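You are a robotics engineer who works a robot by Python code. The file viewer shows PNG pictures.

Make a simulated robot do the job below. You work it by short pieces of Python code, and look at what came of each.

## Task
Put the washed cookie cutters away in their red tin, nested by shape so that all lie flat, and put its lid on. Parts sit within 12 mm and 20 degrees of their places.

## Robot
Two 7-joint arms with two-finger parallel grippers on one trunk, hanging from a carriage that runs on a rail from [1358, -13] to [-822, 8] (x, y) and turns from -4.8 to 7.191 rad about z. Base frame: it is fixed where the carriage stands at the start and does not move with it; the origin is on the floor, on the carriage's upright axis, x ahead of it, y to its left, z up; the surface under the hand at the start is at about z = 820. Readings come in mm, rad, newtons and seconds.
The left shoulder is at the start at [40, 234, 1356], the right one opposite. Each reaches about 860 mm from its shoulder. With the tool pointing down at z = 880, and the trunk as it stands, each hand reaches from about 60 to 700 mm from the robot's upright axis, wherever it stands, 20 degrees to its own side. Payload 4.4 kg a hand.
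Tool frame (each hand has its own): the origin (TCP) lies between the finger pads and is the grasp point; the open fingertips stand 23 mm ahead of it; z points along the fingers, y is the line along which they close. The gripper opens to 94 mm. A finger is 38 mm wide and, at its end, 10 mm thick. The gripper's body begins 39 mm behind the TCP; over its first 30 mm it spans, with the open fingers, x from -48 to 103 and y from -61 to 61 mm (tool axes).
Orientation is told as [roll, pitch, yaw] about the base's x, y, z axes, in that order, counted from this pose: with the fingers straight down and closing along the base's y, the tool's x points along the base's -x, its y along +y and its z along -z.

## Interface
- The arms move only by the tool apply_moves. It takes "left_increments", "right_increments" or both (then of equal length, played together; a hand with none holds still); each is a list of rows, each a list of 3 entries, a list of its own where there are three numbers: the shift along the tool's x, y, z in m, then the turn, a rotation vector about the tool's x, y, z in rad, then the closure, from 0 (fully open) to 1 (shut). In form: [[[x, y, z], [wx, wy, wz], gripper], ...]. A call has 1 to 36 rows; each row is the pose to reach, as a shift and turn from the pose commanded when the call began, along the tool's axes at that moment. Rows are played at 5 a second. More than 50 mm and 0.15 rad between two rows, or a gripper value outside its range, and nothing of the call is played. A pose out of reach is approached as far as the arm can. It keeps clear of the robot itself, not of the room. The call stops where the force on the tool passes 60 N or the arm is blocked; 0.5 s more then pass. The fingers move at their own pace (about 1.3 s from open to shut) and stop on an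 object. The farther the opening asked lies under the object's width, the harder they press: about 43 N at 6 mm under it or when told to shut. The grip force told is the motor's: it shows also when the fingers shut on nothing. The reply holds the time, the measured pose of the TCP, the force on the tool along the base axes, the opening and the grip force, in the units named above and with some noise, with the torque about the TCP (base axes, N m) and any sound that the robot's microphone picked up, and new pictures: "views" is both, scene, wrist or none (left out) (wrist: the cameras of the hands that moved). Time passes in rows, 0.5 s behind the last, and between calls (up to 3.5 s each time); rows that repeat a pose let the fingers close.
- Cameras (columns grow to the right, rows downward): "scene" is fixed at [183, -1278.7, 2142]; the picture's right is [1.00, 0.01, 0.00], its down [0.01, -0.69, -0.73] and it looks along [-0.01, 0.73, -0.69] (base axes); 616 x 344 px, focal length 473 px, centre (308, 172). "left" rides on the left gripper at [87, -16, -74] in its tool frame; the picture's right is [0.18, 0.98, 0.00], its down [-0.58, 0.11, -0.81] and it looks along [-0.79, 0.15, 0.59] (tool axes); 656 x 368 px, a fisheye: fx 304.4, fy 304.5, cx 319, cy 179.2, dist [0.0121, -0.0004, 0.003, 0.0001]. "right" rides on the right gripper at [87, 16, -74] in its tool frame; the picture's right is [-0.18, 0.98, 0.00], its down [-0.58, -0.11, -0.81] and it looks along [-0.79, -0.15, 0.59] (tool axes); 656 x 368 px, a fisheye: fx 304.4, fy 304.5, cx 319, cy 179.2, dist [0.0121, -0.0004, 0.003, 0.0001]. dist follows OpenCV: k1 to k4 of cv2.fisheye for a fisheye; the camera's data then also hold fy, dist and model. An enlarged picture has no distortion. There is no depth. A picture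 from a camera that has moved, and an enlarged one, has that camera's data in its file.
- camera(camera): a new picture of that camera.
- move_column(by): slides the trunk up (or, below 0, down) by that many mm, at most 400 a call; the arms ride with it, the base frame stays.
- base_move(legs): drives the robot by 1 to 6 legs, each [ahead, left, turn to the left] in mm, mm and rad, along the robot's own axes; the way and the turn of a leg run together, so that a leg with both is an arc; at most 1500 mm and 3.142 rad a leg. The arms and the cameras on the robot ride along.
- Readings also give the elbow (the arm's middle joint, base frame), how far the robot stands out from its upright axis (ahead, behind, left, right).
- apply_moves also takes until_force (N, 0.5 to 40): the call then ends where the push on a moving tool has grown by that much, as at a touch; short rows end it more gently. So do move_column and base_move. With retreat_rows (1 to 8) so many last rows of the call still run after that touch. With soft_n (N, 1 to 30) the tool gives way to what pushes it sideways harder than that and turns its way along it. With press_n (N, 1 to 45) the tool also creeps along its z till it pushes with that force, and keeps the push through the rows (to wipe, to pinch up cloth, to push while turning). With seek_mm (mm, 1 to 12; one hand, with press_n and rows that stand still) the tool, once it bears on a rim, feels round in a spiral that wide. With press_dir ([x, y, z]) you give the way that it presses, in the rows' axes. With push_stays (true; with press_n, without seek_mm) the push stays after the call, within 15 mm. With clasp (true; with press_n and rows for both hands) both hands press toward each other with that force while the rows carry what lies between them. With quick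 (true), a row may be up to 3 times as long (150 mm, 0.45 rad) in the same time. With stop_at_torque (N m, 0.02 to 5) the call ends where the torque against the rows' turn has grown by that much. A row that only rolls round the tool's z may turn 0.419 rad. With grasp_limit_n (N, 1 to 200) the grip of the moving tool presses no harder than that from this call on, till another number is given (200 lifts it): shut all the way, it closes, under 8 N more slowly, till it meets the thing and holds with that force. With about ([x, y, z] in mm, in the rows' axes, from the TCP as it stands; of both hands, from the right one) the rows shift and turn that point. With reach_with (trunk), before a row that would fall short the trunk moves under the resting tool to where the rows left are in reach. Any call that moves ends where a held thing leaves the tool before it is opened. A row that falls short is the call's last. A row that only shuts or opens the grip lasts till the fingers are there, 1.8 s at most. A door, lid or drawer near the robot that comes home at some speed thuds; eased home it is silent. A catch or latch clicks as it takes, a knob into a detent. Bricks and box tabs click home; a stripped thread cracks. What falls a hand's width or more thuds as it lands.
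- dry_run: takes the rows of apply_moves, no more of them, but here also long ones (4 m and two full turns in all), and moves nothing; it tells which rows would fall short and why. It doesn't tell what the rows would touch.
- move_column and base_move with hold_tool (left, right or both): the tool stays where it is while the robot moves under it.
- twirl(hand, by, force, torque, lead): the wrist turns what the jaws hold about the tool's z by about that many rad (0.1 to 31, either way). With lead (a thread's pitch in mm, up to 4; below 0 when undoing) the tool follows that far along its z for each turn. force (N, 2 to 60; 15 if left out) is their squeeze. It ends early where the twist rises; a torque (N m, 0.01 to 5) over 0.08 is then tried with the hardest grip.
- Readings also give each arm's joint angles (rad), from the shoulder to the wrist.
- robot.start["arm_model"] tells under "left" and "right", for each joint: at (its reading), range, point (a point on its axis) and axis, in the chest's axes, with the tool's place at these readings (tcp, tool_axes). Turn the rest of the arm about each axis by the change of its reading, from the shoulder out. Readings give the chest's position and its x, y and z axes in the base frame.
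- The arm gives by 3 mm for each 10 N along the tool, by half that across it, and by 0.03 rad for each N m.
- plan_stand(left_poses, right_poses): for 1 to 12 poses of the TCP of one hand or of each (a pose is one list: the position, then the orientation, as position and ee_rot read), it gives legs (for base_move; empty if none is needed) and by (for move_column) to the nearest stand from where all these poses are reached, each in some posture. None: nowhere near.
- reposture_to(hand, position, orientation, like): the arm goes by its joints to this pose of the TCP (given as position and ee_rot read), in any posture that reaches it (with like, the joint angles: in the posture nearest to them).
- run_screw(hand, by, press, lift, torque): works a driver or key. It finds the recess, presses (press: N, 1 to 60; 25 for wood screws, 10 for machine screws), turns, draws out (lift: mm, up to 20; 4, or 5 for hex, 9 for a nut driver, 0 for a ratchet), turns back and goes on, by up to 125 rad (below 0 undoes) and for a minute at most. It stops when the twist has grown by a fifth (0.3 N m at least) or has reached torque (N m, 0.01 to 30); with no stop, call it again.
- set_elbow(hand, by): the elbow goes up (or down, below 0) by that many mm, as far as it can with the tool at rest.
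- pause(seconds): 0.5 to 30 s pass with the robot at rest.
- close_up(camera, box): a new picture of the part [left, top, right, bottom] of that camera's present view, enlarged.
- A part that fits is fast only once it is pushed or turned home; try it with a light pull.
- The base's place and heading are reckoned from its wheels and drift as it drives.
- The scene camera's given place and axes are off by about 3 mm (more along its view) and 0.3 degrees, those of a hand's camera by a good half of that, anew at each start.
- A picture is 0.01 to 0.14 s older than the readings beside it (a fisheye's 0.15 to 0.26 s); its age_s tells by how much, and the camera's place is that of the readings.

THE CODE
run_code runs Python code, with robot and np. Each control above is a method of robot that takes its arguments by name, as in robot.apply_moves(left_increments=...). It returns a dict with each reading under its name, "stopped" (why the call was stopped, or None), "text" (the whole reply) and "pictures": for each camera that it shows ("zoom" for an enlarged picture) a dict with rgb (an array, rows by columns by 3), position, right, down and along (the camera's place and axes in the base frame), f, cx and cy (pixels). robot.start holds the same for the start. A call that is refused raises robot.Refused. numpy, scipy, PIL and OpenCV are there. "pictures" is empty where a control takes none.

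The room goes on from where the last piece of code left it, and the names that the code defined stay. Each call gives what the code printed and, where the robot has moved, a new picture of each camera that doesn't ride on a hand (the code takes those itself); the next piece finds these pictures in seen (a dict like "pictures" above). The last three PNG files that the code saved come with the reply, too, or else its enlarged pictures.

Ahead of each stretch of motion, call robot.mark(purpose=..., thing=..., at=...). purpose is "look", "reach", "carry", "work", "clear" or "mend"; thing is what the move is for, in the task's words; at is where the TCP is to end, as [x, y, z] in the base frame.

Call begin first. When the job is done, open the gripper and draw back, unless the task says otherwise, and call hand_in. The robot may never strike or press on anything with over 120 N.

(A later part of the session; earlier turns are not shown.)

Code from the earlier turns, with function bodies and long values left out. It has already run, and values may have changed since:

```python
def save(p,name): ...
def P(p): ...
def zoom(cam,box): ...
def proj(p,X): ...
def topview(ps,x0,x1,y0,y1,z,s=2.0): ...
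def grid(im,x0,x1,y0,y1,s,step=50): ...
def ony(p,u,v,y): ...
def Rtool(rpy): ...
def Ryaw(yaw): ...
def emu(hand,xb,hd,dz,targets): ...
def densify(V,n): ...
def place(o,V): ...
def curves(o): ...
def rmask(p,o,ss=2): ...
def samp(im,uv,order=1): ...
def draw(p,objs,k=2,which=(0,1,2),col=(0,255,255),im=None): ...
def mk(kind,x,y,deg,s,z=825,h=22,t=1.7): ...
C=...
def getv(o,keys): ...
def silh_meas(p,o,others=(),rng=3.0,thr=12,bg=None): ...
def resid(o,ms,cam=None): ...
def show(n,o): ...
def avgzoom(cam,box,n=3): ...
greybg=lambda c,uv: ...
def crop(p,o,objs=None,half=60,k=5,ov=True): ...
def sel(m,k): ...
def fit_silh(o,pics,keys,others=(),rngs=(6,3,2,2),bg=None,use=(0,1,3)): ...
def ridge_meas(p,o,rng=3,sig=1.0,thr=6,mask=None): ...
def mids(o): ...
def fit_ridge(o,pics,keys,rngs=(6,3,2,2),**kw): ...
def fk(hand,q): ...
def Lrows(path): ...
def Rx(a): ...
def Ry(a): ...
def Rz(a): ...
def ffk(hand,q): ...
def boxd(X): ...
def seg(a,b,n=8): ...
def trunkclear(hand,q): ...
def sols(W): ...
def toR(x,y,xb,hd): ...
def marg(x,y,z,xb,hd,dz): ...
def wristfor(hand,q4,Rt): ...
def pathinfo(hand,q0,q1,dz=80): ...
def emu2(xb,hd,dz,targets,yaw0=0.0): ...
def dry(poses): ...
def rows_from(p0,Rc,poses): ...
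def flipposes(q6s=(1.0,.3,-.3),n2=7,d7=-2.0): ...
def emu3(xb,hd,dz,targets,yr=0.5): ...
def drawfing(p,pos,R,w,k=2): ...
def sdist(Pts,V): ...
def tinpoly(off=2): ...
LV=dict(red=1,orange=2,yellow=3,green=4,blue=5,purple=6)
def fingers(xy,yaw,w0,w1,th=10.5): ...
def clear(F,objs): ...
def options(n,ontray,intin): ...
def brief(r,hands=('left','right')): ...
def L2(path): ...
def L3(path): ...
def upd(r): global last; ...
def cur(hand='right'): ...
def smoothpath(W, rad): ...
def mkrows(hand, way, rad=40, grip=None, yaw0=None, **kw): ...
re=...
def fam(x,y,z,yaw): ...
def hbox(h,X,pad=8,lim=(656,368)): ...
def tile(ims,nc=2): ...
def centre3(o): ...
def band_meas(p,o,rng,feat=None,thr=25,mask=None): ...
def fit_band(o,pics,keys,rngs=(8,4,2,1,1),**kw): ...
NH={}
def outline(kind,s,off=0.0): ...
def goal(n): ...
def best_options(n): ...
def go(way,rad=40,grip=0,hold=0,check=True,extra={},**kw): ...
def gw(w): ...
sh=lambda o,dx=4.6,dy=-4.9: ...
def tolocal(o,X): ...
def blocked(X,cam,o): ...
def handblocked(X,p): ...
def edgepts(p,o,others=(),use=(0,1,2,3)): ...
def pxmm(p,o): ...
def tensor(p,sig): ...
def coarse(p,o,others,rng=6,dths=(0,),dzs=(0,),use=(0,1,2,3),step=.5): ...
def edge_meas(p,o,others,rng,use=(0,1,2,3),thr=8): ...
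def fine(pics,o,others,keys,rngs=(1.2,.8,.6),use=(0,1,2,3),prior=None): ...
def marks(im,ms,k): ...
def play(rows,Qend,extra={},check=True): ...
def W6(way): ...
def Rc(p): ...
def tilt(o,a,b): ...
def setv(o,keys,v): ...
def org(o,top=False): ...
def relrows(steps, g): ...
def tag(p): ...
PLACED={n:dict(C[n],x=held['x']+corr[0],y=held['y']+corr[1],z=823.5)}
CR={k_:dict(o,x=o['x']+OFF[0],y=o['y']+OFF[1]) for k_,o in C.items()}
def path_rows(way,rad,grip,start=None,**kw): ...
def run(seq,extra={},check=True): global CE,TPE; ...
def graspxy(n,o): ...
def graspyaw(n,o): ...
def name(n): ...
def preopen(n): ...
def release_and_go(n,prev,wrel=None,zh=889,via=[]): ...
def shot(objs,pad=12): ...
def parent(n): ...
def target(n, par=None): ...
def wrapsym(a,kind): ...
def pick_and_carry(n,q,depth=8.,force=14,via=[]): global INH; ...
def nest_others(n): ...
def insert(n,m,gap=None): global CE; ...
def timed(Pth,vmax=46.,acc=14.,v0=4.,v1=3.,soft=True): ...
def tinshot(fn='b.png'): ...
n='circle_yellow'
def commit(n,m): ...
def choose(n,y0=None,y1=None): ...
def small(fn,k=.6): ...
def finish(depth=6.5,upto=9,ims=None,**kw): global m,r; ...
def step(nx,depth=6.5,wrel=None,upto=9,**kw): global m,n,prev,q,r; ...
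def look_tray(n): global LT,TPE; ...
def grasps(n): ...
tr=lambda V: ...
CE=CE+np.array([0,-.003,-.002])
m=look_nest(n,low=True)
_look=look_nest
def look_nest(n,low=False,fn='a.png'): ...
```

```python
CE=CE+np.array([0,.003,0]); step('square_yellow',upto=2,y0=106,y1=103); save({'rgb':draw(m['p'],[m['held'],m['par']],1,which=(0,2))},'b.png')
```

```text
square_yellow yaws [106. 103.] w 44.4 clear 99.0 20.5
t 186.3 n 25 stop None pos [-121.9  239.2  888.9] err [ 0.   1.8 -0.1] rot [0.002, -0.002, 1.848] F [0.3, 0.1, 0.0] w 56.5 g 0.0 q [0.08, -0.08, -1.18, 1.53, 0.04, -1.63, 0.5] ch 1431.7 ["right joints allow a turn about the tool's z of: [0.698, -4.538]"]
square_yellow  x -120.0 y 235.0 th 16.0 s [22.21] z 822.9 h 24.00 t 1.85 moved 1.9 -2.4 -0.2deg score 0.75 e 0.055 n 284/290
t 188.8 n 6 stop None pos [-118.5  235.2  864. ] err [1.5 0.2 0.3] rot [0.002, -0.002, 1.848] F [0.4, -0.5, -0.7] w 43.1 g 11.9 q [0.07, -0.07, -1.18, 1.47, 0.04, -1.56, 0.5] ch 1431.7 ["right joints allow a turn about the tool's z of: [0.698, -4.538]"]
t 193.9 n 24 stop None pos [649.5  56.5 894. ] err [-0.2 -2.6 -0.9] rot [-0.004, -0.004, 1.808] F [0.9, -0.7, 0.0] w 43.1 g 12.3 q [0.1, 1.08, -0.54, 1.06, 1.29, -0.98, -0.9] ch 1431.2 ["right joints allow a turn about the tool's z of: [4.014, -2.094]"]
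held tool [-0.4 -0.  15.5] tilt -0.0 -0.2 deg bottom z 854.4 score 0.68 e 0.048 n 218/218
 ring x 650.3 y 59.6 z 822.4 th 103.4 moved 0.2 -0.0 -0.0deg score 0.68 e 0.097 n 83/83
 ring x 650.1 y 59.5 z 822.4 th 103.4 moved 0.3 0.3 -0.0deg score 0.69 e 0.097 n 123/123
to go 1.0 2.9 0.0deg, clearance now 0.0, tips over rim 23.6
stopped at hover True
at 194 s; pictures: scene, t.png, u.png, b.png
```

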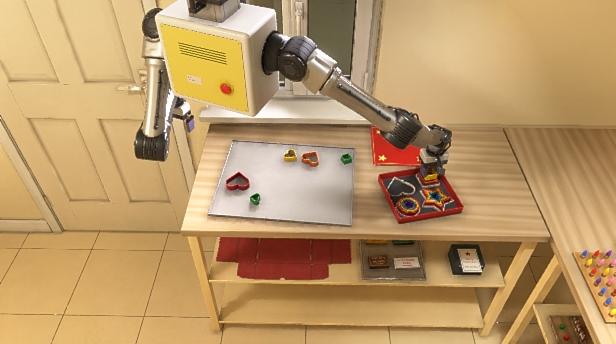

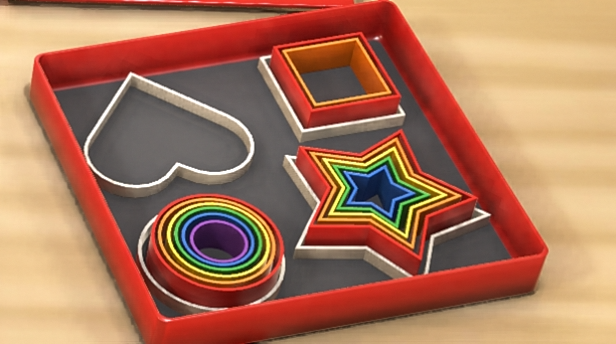

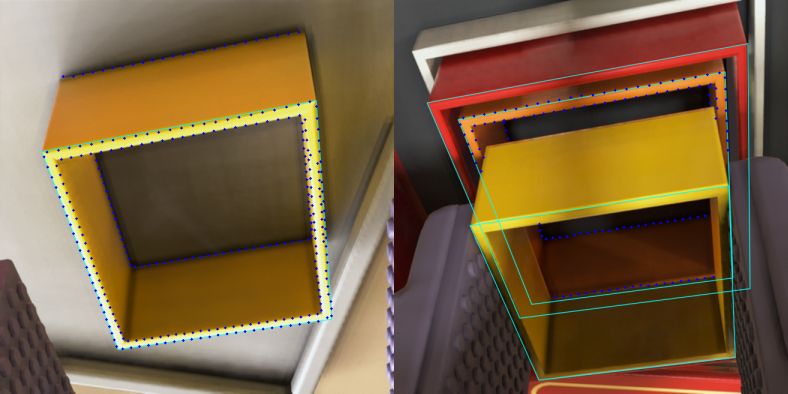

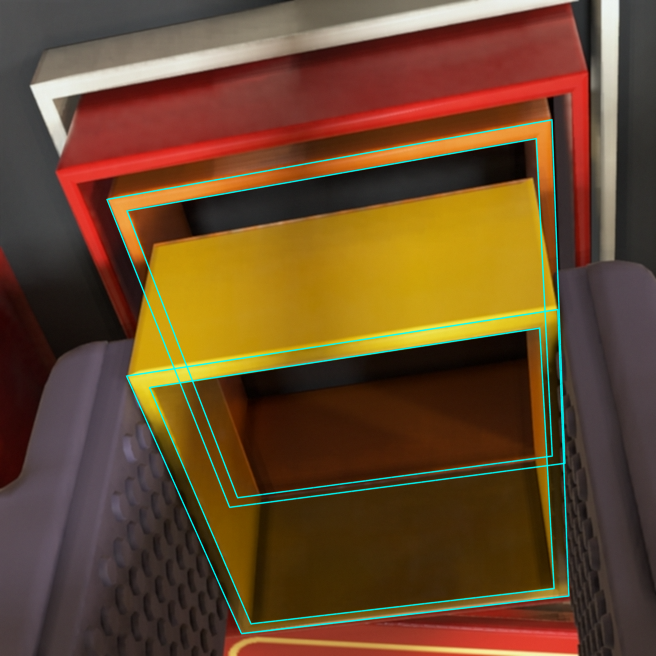

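```python
r=insert(n,m); m=look_nest(n,low=True); print(m['ok'])
```

```text
t 195.4 n 6 stop None pos [649.5  60.6 870.9] err [-0.5  1.6 -1.7] rot [-0.004, -0.002, 1.808] F [0.3, -0.1, 0.7] w 43.1 g 11.9 q [0.15, 1.01, -0.56, 0.96, 1.26, -0.97, -0.96] ch 1431.2 ["right joints allow a turn about the tool's z of: [5.061, -1.92]"]
held tool [-0.4  0.1 15.4] tilt -0.1 -0.4 deg bottom z 832.0 score 0.72 e 0.065 n 194/194
 ring x 649.5 y 59.9 z 821.0 th 103.5 moved -0.8 0.3 0.0deg score 0.66 e 0.042 n 66/66
 ring x 649.3 y 59.7 z 821.0 th 103.4 moved -0.8 0.2 -0.0deg score 0.67 e 0.042 n 88/88
to go 0.2 -1.2 -0.0deg, clearance now 1.5, tips over rim 2.5
True
at 195 s; pictures: scene, a.png
```

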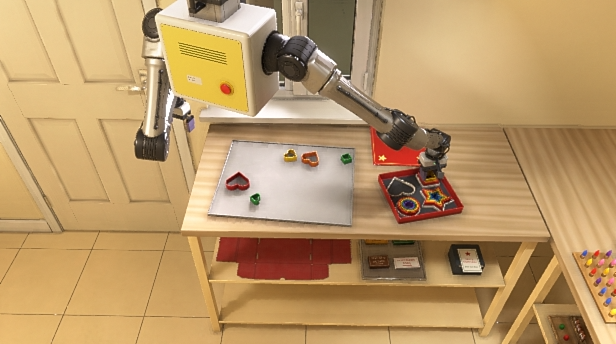

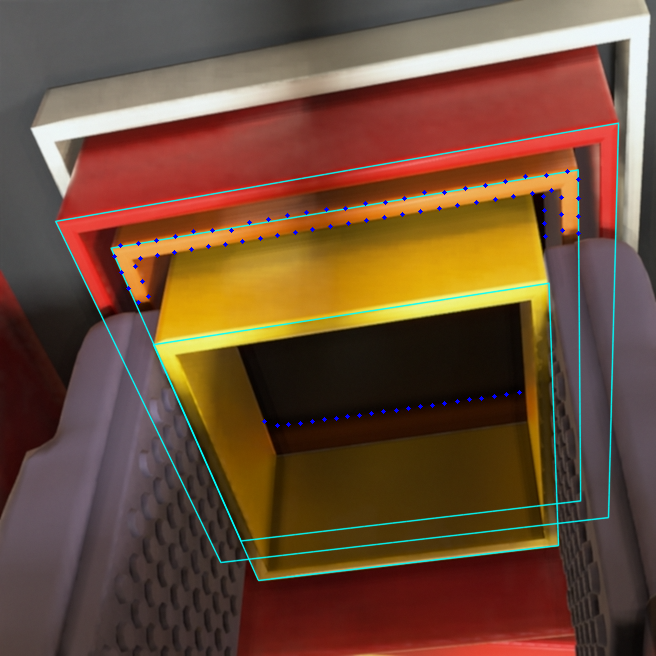

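```python
step('square_green',upto=2,y0=114,y1=103); save({'rgb':draw(m['p'],[m['held'],m['par']],1,which=(0,2))},'b.png')
```

```text
square_green yaws [114. 103.] w 35.4 clear 99.0 25.1
t 199.1 n 15 stop None pos [334.4 174.1 890.7] err [0.8 0.2 1.7] rot [-0.003, 0.001, 1.981] F [0.5, -0.6, 0.0] w 46.3 g 0.1 q [0.06, 0.85, -0.75, 1.82, 0.66, -1.28, -0.1] ch 1431.2 ["right joints allow a turn about the tool's z of: [4.189, -3.316]"]
square_green   x 333.4 y 172.7 th 23.8 s [17.69] z 823.2 h 24.00 t 1.85 moved -0.2 -1.2 -0.0deg score 0.65 e 0.059 n 278/281
t 201.6 n 6 stop None pos [334.6 173.3 864.1] err [1.2 0.6 0.2] rot [-0.003, 0.003, 1.981] F [0.5, 0.4, -1.3] w 34.5 g 11.3 q [0.06, 0.81, -0.76, 1.74, 0.64, -1.23, -0.13] ch 1431.2 ["right joints allow a turn about the tool's z of: [4.189, -3.84]"]
t 204.9 n 14 stop None pos [648.6  60.3 893.5] err [-0.5 -0.6 -1.4] rot [-0.002, -0.005, 1.801] F [0.3, 0.1, -0.3] w 34.6 g 11.8 q [0.12, 1.07, -0.55, 1.06, 1.28, -0.99, -0.89] ch 1431.2 ["right joints allow a turn about the tool's z of: [4.014, -2.094]"]
held tool [ 0.   0.1 14.5] tilt 0.1 0.3 deg bottom z 855.5 score 0.66 e 0.042 n 207/208
 ring x 650.8 y 59.8 z 822.7 th 103.4 moved 0.5 0.2 -0.0deg score 0.69 e 0.034 n 88/88
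 ring x 650.1 y 61.7 z 822.7 th 13.3 moved 1.1 0.9 -0.1deg score 0.74 e 0.065 n 128/128
to go 1.6 2.0 -0.1deg, clearance now 0.6, tips over rim 23.2
stopped at hover True
at 205 s; pictures: scene, t.png, u.png, b.png
```

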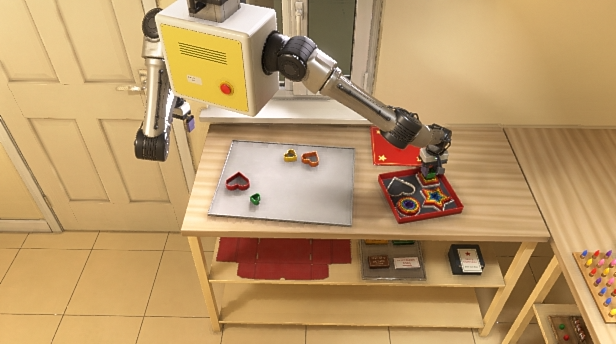

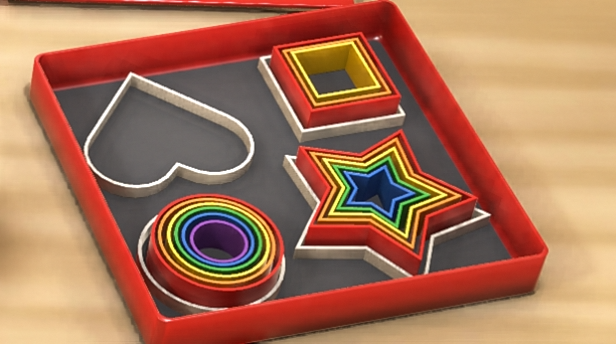

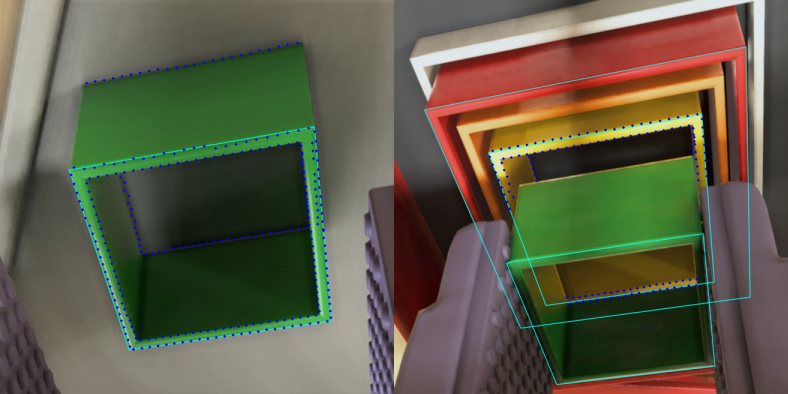

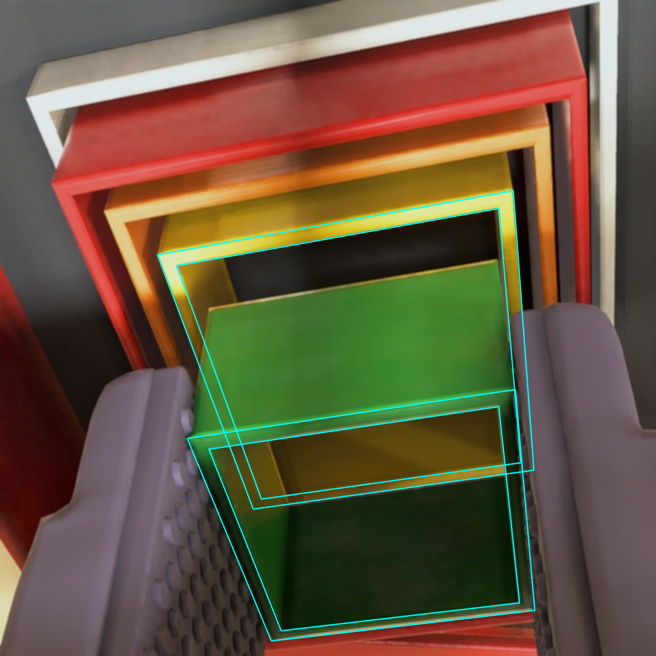

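```python
r=insert(n,m); m=look_nest(n,low=True); print(m['ok'])
```

```text
t 206.4 n 6 stop None pos [650.6  62.3 873.6] err [0.3 0.6 0.7] rot [-0.002, -0.004, 1.801] F [0.1, 0.4, -0.8] w 34.6 g 11.7 q [0.16, 1.01, -0.56, 0.95, 1.27, -0.97, -0.95] ch 1431.2 ["right joints allow a turn about the tool's z of: [5.061, -2.094]"]
held tool [-0.7 -0.2 15.3] tilt 0.4 0.5 deg bottom z 834.3 score 0.63 e 0.063 n 183/184
 ring x 650.0 y 61.8 z 822.4 th 103.5 moved -0.8 2.0 0.1deg score 0.68 e 0.032 n 61/72
 ring x 649.4 y 63.7 z 822.4 th 13.3 moved -0.7 2.0 -0.0deg score 0.61 e 0.172 n 67/67
to go -1.2 0.7 -0.2deg, clearance now 1.6, tips over rim 3.2
False
at 206 s; pictures: scene, a.png
```

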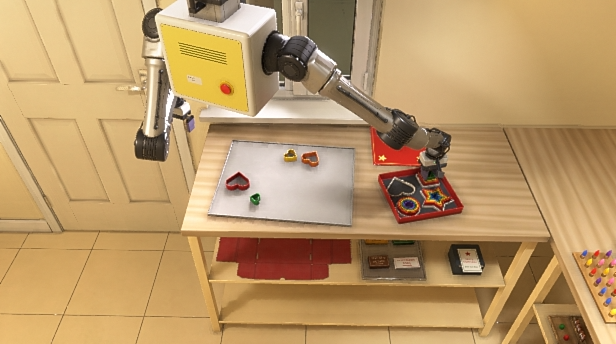

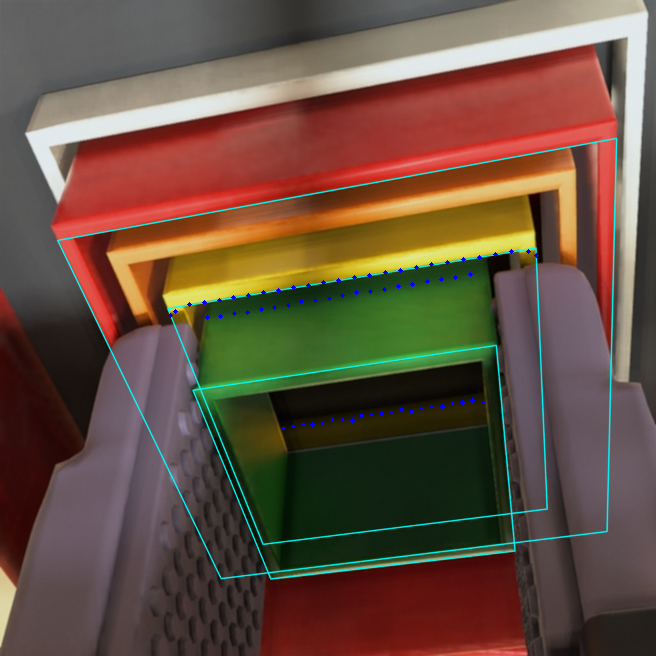

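```python
m['ok']=True; step('heart_red',depth=9.5,upto=2,y0=48,y1=60); save({'rgb':draw(m['p'],[m['held'],m['par']],1,which=(0,2))},'b.png')
```

```text
heart_red yaws [48. 60.] w 82.1 clear 39.4 12.8
t 212.0 n 24 stop None pos [-88.4  35.8 888.2] err [ 0.4  2.7 -0.8] rot [0.001, -0.001, 0.833] F [-0.2, 0.9, 0.2] w 93.1 g 0.0 q [-0.55, 0.13, -0.99, 1.91, -0.39, -1.5, 1.31] ch 1431.4 ["right joints allow a turn about the tool's z of: [1.222, -5.934]"]
heart_red      x -96.3 y 22.1 th 90.8 s [24.9  22.11 60.22] z 823.6 h 24.00 t 1.85 moved 2.6 0.1 0.2deg score 0.68 e 0.101 n 317/321
t 214.6 n 6 stop None pos [-86.3  32.4 861.9] err [-0.1 -0.8  0.6] rot [0.0, -0.001, 0.833] F [0.8, -0.8, 0.2] w 80.6 g 12.0 q [-0.54, 0.13, -0.97, 1.83, -0.37, -1.42, 1.33] ch 1431.4 ["right joints allow a turn about the tool's z of: [1.222, -5.934]"]
t 219.1 n 21 stop None pos [539.7  19.4 877.5] err [-1.3 -0.9  0.1] rot [0.001, -0.003, 1.055] F [0.3, 0.5, -0.1] w 80.5 g 12.1 q [-0.3, 1.12, -0.4, 1.48, 1.09, -0.88, 0.22] ch 1431.7 ["right joints allow a turn about the tool's z of: [5.061, -3.316]"]
held tool [15.5 -0.1 13.1] tilt 0.2 0.1 deg bottom z 839.9 score 0.68 e 0.122 n 304/304
 ring x 534.8 y 1.7 z 823.8 th 103.0 moved 0.3 -1.6 -0.3deg score 0.73 e 0.089 n 162/168
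to go 2.0 0.3 -0.3deg, clearance now 1.0, tips over rim 19.4
stopped at hover True
at 219 s; pictures: scene, t.png, u.png, b.png
```

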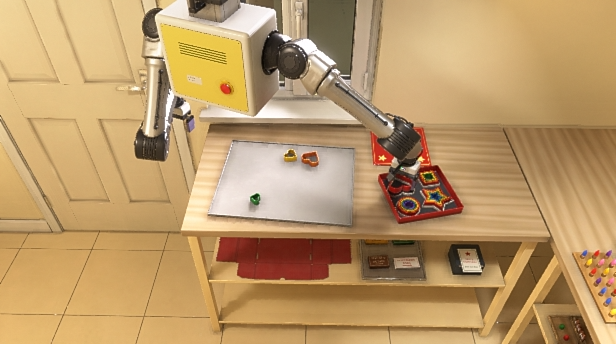

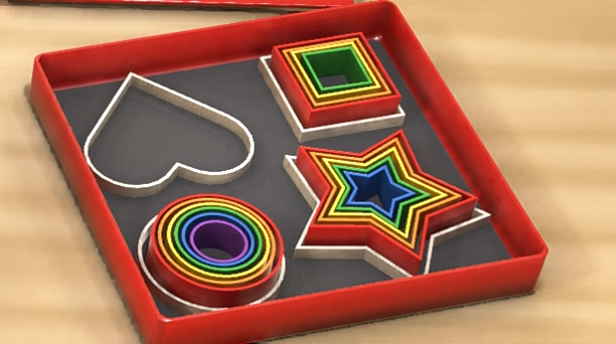

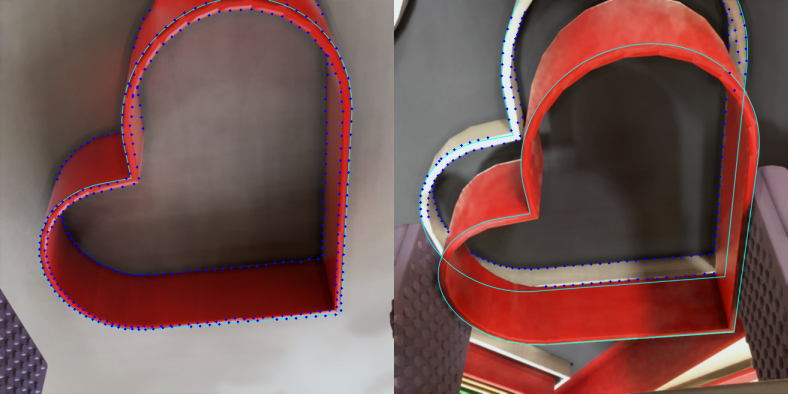

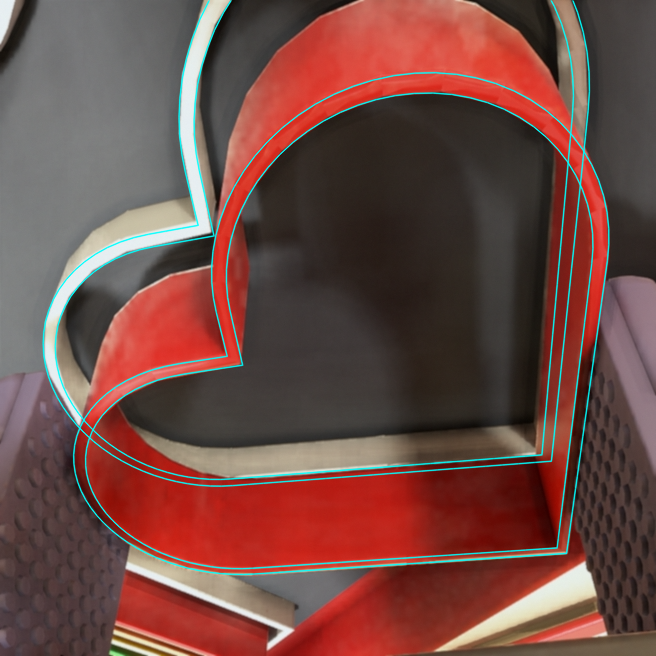

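```python
h=tag(robot.camera(camera='right')['pictures']['right']); pw=tag(zoom('right',[150,0,500,200])); print(pw['rgb'].shape)
pw2=tag(zoom('right',[190,0,450,150]))
for pp in (pw,pw2):
    o,ms,e=fine([pp],m['par'],[m['held']],['x','y','z','th']); show('ring',o); print(e,len(ms[0]['uv']))
o,ms,e=fine([pw,pw2,m['p']],m['par'],[m['held']],['x','y','z','th','s0','s1','s2']); show('ring free',o); print(e)
o,ms,e=fine([pw,pw2,m['p']],m['held'],[],['x','y','z','th','s0','s1','s2']); show('held free',o); print(e); show('held',m['held']); print()
for k in ['circle_red','square_red']:
    try:
        pp=shot([PLACED[k]]); o,s=coarse(pp,PLACED[k],[m['held']],rng=3,dzs=(-1,0,1,2),use=(0,2)); o,ms,e=fine([pp],o,[m['held']],['x','y','z'],use=(0,2)); show(k,o); print(s,e,len(ms[0]['uv']))
    except Exception as ex: print(k,ex)
save({'rgb':draw(pw,[m['held'],m['par']],2,which=(0,2))},'a.png')
```

```text
(656, 656, 3)
ring           x 534.8 y 1.8 th 103.1 s [29.6  26.28 71.59] z 823.7 h 9.90 t 2.15 0.10872219247042801 243
ring           x 534.7 y 1.7 th 103.1 s [29.6  26.28 71.59] z 823.8 h 9.90 t 2.15 0.10611533140653336 232
ring free      x 535.7 y 2.6 th 103.1 s [30.06 26.72 72.97] z 821.5 h 9.90 t 2.15 0.09674189805056746
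held free      x 532.0 y 5.4 th 103.2 s [24.94 22.14 60.82] z 839.6 h 24.00 t 1.85 0.13038888345332522
held           x 531.9 y 5.3 th 103.3 s [24.9  22.11 60.22] z 839.9 h 24.00 t 1.85 
circle_red     x 549.7 y -92.7 th 0.0 s [40.29] z 823.1 h 24.00 t 1.85 0.7643010948418245 0.07197349616549334 140
numpy/_core/fromnumeric.py:3860: RuntimeWarning: Mean of empty slice.
  return _methods._mean(a, axis=axis, dtype=dtype,
numpy/_core/_methods.py:144: RuntimeWarning: invalid value encountered in scalar divide
  ret = ret.dtype.type(ret / rcount)
square_red     x -28684.9 y 97521.8 th 103.4 s [31.25] z 4600.3 h 24.00 t 1.85 0.8725116977893568 nan 0
at 219 s; pictures: a.png
```

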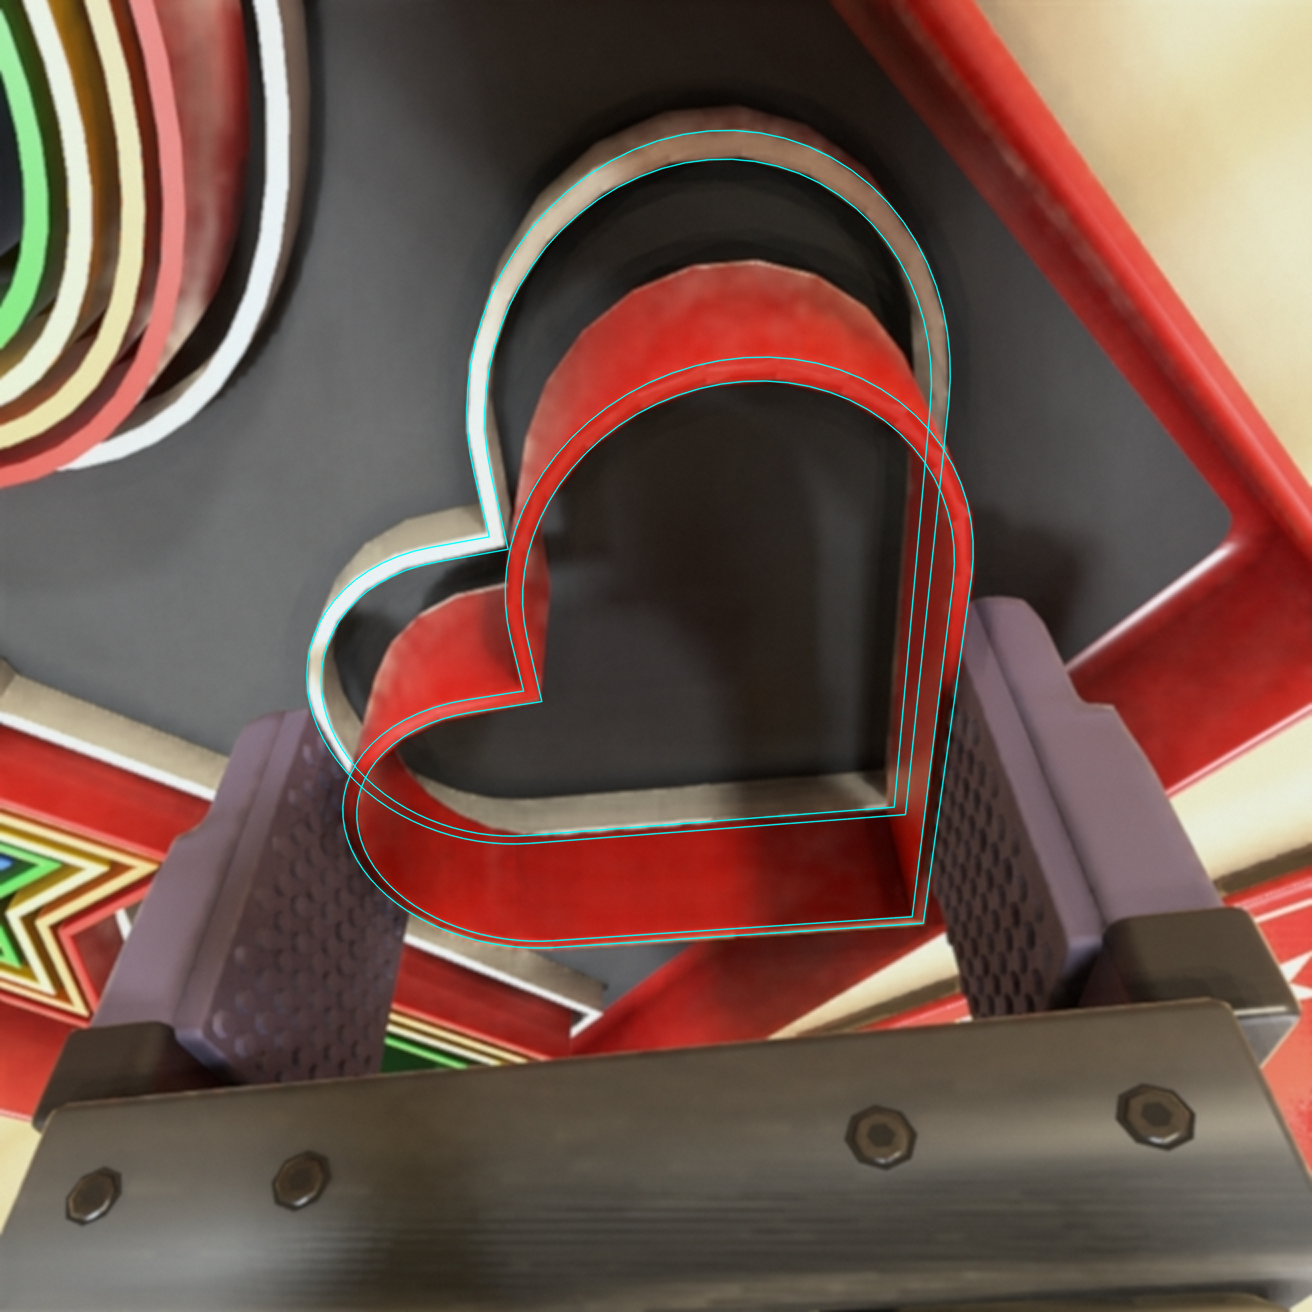

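```python
o,ms,e=fine([pw,pw2,m['p']],dict(m['par'],z=823.0),[m['held']],['x','y','th','s0','s1','s2']); show('ring',o); print(e)
NH['heart']['s']=o['s']; m['par']=o; m['g']=target(n,o); m['dth']=wrapsym(o['th']-m['held']['th'],'heart'); print(np.array([m['g']['x'],m['g']['y']])-org(m['held'])[:2])
r=insert(n,m); m=look_nest(n,low=True); print(m['ok'])
```

```text
ring           x 535.1 y 2.0 th 103.1 s [29.71 26.44 72.23] z 823.0 h 9.90 t 2.15 0.101893214733961
[2.3748881  0.54664956]
t 220.4 n 5 stop None pos [544.2  18.9 860.3] err [ 2.4 -0.4  0.7] rot [0.003, -0.002, 1.047] F [-0.4, 0.7, 0.1] w 80.5 g 12.0 q [-0.26, 1.08, -0.41, 1.41, 1.09, -0.87, 0.18] ch 1431.7 ["right joints allow a turn about the tool's z of: [4.887, -3.316]"]
held tool [15.5 -0.1 13.1] tilt 0.2 0.2 deg bottom z 823.5 score 0.68 e 0.106 n 308/309
 ring x 536.1 y 2.3 z 822.5 th 103.0 moved 1.3 0.6 -0.0deg score 0.73 e 0.102 n 96/104
to go -0.8 0.5 0.0deg, clearance now 1.7, tips over rim 4.2
True
at 220 s; pictures: scene, a.png
```

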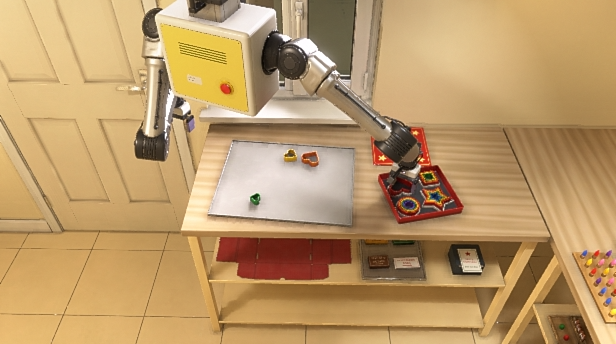

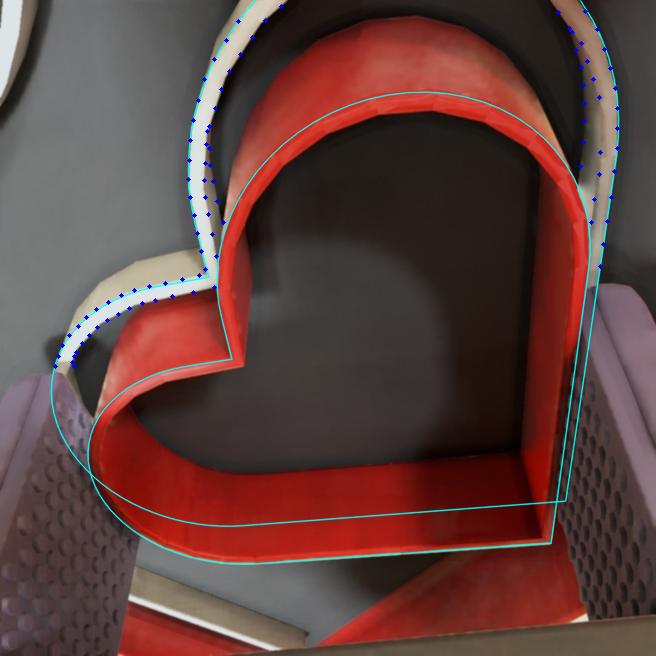

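```python
hk=np.array([1,.888,2.435])
for m_ in C:
    if m_.startswith('heart'):
        for D in(C,CR): D[m_]['s']=list(hk*(24.9-4.55*(LV[m_[6:]]-1)))
step('heart_orange',upto=2,y0=16,y1=60); save({'rgb':draw(m['p'],[m['held'],m['par']],1,which=(0,2))},'b.png')
```

```text
heart_orange yaws [16. 60.] w 67.2 clear 42.4 16.0
t 224.4 n 16 stop None pos [192.5 169.4 888.4] err [-2.5  1.2 -0.6] rot [-0.001, 0.005, 0.283] F [-0.3, -0.8, 0.8] w 78.2 g 0.0 q [-0.18, 0.46, -0.57, 1.96, 0.28, -1.55, 1.55] ch 1431.7 ["right joints allow a turn about the tool's z of: [2.094, -5.934]"]
heart_orange   x 182.4 y 164.7 th 58.9 s [20.35 18.07 49.55] z 823.7 h 24.00 t 1.85 moved -0.8 -0.0 -0.2deg score 0.68 e 0.077 n 328/329
t 226.8 n 6 stop None pos [193.7 169.2 864.3] err [-0.5  1.  -0. ] rot [-0.001, 0.004, 0.278] F [-0.9, 0.2, 0.1] w 65.7 g 11.6 q [-0.18, 0.44, -0.57, 1.88, 0.26, -1.48, 1.53] ch 1431.7 ["right joints allow a turn about the tool's z of: [2.094, -5.934]"]
t 230.1 n 15 stop None pos [542.5  19.4 894.6] err [ 1.3 -0.9 -0.3] rot [0.005, -0.002, 1.047] F [0.1, 1.4, 0.2] w 65.6 g 12.0 q [-0.33, 1.17, -0.36, 1.52, 1.12, -0.88, 0.25] ch 1431.5 ["right joints allow a turn about the tool's z of: [5.061, -3.316]"]
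held tool [12.8 -0.2 15.3] tilt 0.2 0.1 deg bottom z 855.1 score 0.68 e 0.086 n 304/304
 ring x 535.1 y 6.6 z 823.9 th 102.4 moved -0.9 0.9 -0.5deg score 0.63 e 0.214 n 143/156
to go -1.6 2.6 -0.7deg, clearance now -0.1, tips over rim 22.5
stopped at hover False
at 230 s; pictures: scene, t.png, u.png, b.png
```

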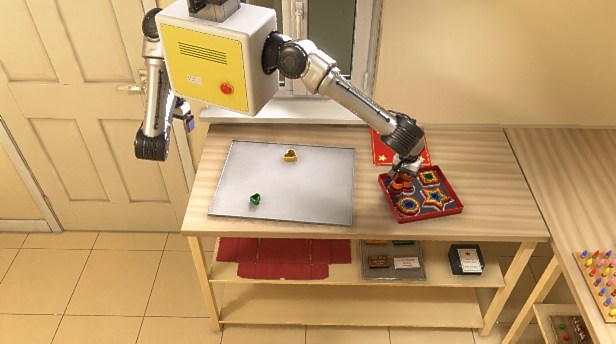

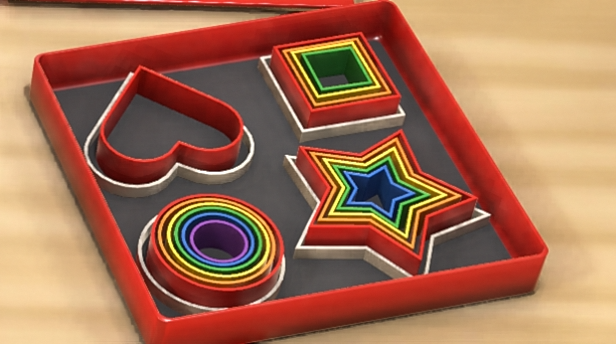

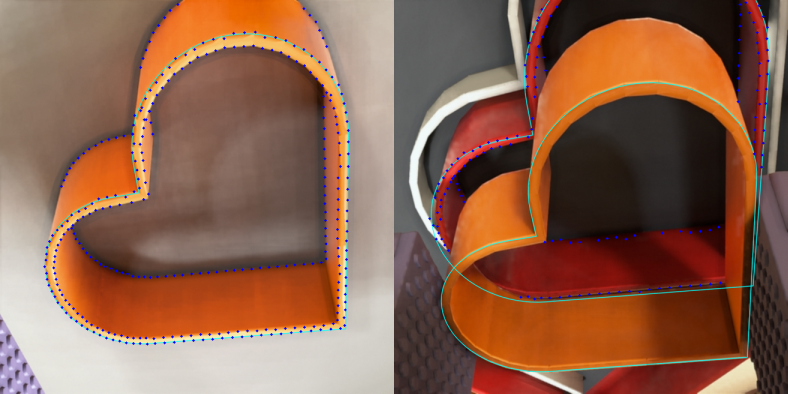

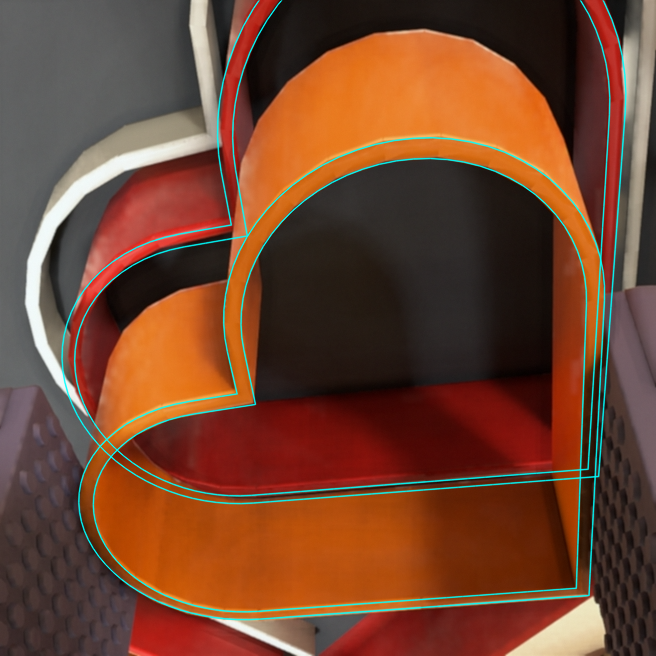

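```python
def shot(objs,pad=12):
    h=tag(robot.camera(camera='right')['pictures']['right'])
    X=np.vstack([np.array(curves(o)).reshape(-1,3) for o in objs]); b=hbox(h,X,pad); uv=proj(h,X)
    if uv[:,1].min()<pad:  # keep the box's middle high so that the top is not cut
        b[3]=max(b[3]+uv[:,1].min()-pad,60); c=(b[0]+b[2])/2; hw=max(b[2]-b[0],uv[:,1].max()-uv[:,1].min()+2*pad)/2; b[0],b[2]=max(c-hw,0),min(c+hw,656)
    return tag(zoom('right',b))
m=look_nest(n); print(m['ok']); save({'rgb':draw(m['p'],[m['held'],m['par']],1,which=(0,2))},'b.png')
```

```text
held tool [12.8 -0.2 15.2] tilt 0.2 0.2 deg bottom z 855.2 score 0.68 e 0.100 n 303/304
 ring x 534.9 y 7.0 z 822.0 th 103.1 moved -1.1 1.3 0.1deg score 0.64 e 0.099 n 219/219
to go -1.8 3.1 -0.0deg, clearance now -0.4, tips over rim 24.4
True
at 230 s; pictures: a.png, b.png
```

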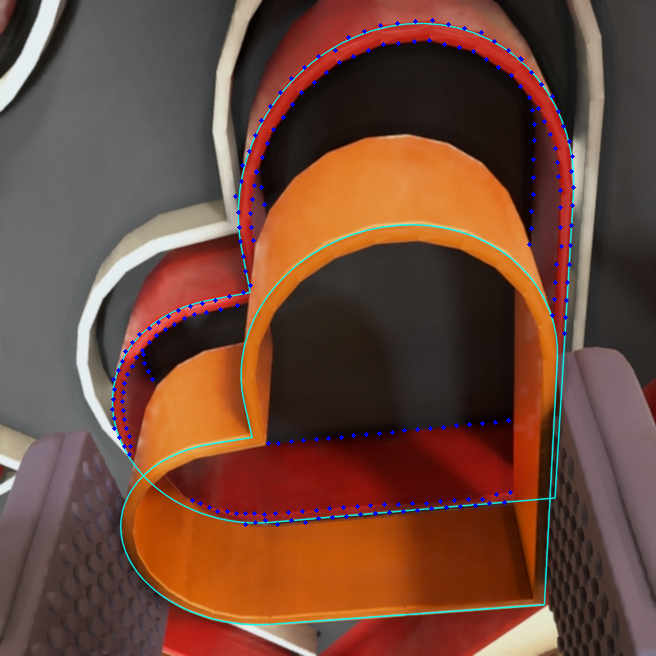

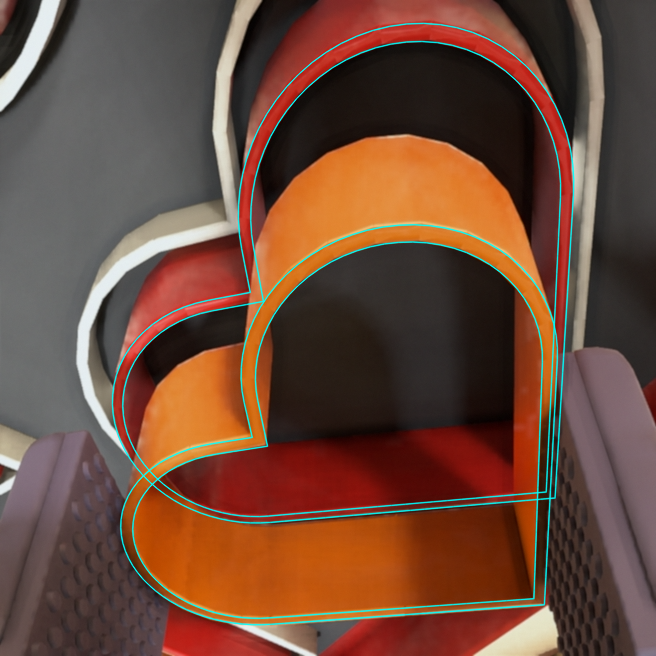

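```python
r=insert(n,m); m=look_nest(n,low=True); print(m['ok'])
```

```text
t 231.8 n 7 stop None pos [541.   21.8 872.1] err [ 0.6 -0.2 -0.1] rot [0.005, -0.002, 1.047] F [-0.5, -0.1, 0.5] w 65.6 g 11.5 q [-0.28, 1.1, -0.39, 1.46, 1.09, -0.89, 0.21] ch 1431.5 ["right joints allow a turn about the tool's z of: [4.887, -3.316]"]
held tool [12.8 -0.2 15.4] tilt 0.2 0.2 deg bottom z 832.1 score 0.70 e 0.090 n 294/294
 ring x 536.1 y 5.6 z 820.5 th 103.0 moved 1.2 -1.5 -0.0deg score 0.69 e 0.091 n 152/153
to go 0.5 -1.3 -0.0deg, clearance now 1.9, tips over rim 3.0
True
at 232 s; pictures: scene, a.png
```

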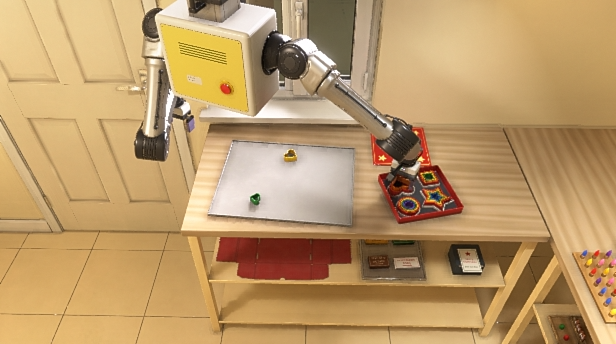

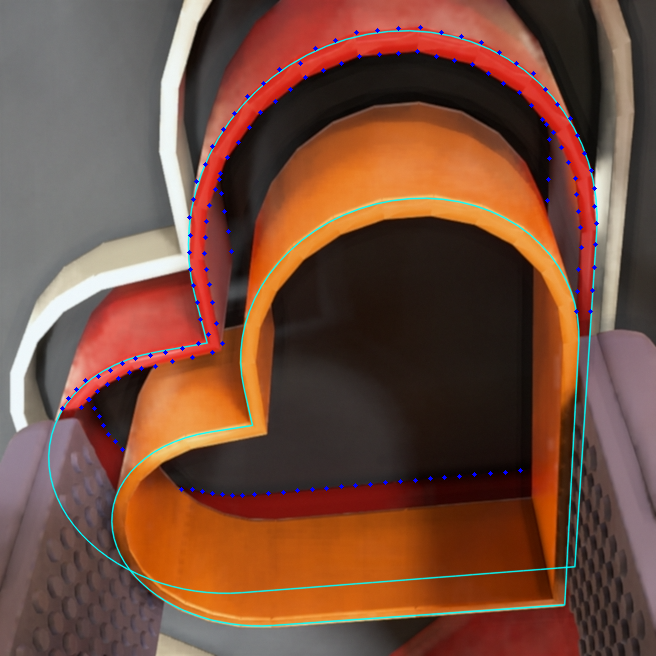

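```python
step('heart_yellow',upto=2,y0=12,y1=146); save({'rgb':draw(m['p'],[m['held'],m['par']],1,which=(0,2))},'b.png')
```

```text
heart_yellow yaws [ 12. 146.] w 52.2 clear 99.0 17.5
t 236.1 n 18 stop None pos [106.3 192.7 889.1] err [ 0.1 -0.5  0.1] rot [0.002, -0.005, 0.207] F [0.1, 0.7, 0.9] w 63.0 g 0.1 q [-0.17, 0.26, -0.68, 1.92, 0.09, -1.62, 1.68] ch 1431.3 ["right joints allow a turn about the tool's z of: [1.571, -6.109]"]
heart_yellow   x 98.2 y 189.8 th -30.8 s [15.8  14.03 38.47] z 822.8 h 24.00 t 1.85 moved 1.3 -1.4 -0.1deg score 0.71 e 0.070 n 339/339
t 238.7 n 6 stop None pos [106.8 193.6 864.3] err [-0.7  1.8  0.7] rot [0.002, -0.005, 0.207] F [-0.3, 1.0, 0.7] w 51.0 g 11.2 q [-0.17, 0.26, -0.68, 1.84, 0.09, -1.55, 1.67] ch 1431.3 ["right joints allow a turn about the tool's z of: [1.571, -6.109]"]
t 243.6 n 23 stop None pos [526.3  19.2 895. ] err [ 0.3 -0.8  0.1] rot [-0.001, -0.006, 2.539] F [0.5, -0.3, -0.2] w 50.6 g 11.2 q [-0.05, 1.32, -0.86, 1.58, 1.17, -0.7, -1.06] ch 1431.6 ["right joints allow a turn about the tool's z of: [6.283, -1.92]"]
held tool [10.1  0.  15.6] tilt -0.3 -0.1 deg bottom z 856.3 score 0.72 e 0.069 n 301/301
 ring x 537.1 y 6.2 z 822.9 th 102.7 moved 2.2 -0.8 -0.3deg score 0.70 e 0.115 n 139/139
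 ring x 536.1 y 11.6 z 822.9 th 102.7 moved 1.4 0.8 -0.3deg score 0.74 e 0.070 n 206/206
to go 1.9 2.5 -0.0deg, clearance now -0.2, tips over rim 25.1
stopped at hover True
at 244 s; pictures: scene, t.png, u.png, b.png
```

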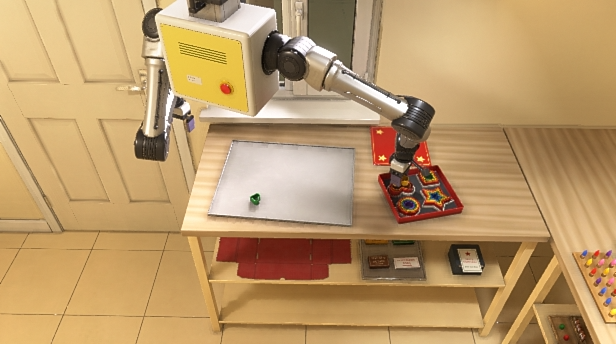

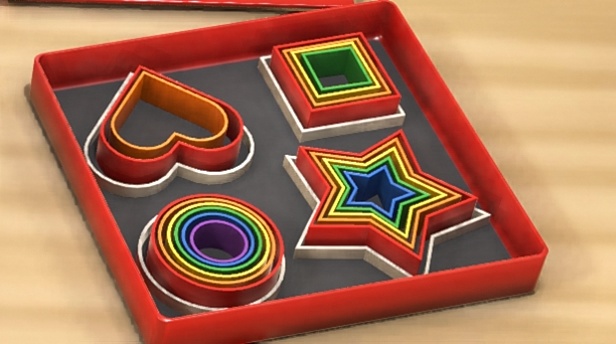

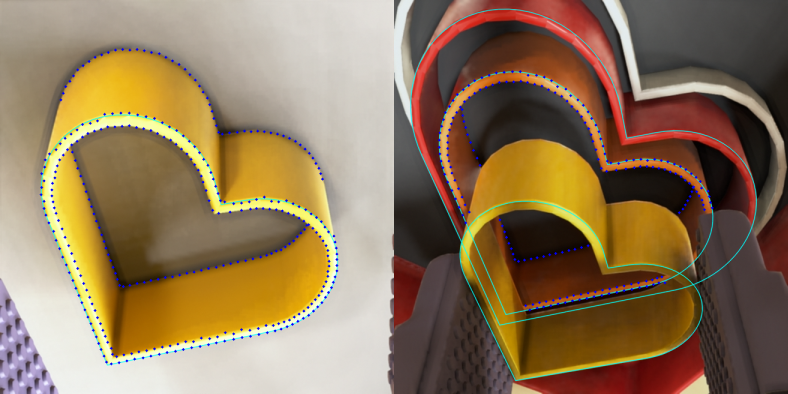

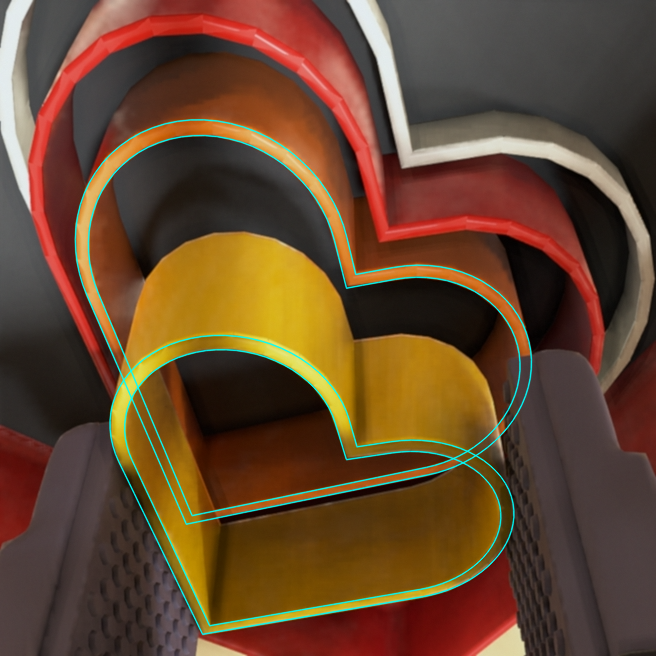

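```python
r=insert(n,m); m=look_nest(n,low=True); print(m['ok'])
```

```text
t 245.2 n 6 stop None pos [527.6  22.3 870.5] err [ 0.6  1.  -2.6] rot [-0.001, -0.006, 2.539] F [0.3, 0.1, 0.1] w 50.6 g 11.4 q [-0.03, 1.25, -0.87, 1.5, 1.16, -0.7, -1.11] ch 1431.6 ["right joints allow a turn about the tool's z of: [6.283, -1.92]"]
held tool [10.2  0.1 15.5] tilt -0.5 -0.1 deg bottom z 831.1 score 0.73 e 0.069 n 281/282
 ring x 536.5 y 6.6 z 820.8 th 102.6 moved -0.6 0.4 -0.4deg score 0.70 e 0.120 n 127/127
 ring x 535.6 y 12.0 z 820.8 th 102.6 moved -0.5 0.4 -0.1deg score 0.71 e 0.079 n 124/124
to go -0.7 0.2 -0.1deg, clearance now 2.2, tips over rim 2.0
True
at 245 s; pictures: scene, a.png
```

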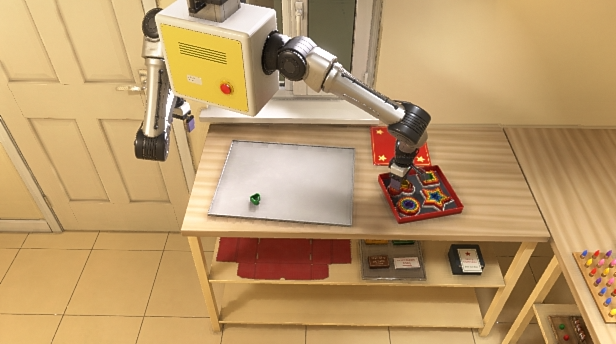

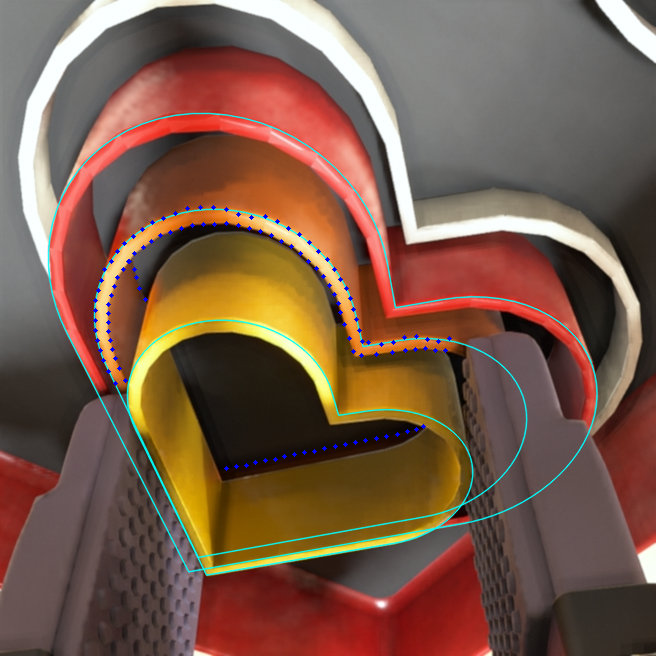

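```python
step('heart_green',upto=1,y0=130,y1=60)
Z3=dict(tin=zoom('scene',[372,163,474,225]),lid=zoom('scene',[350,118,452,175]))
save(zoom('scene',[170,100,616,344]),'b.png')
```

```text
heart_green yaws [130.  60.] w 37.2 clear 99.0 22.2
t 250.0 n 20 stop None pos [-21.3 -54.7 889.6] err [-0.3 -0.4  0.6] rot [-0.004, -0.002, 2.272] F [-0.1, 0.2, 0.5] w 47.7 g 0.1 q [-0.51, 0.49, -1.18, 2.06, -0.31, -1.43, 0.15] ch 1431.5 ["right joints allow a turn about the tool's z of: [2.793, -4.363]"]
heart_green    x -14.6 y -59.1 th 173.2 s [11.25  9.99 27.39] z 822.9 h 24.00 t 1.85 moved 2.0 0.4 0.3deg score 0.72 e 0.062 n 336/336
stopped at tray True
at 250 s; pictures: scene, a.png, t.png, b.png
```

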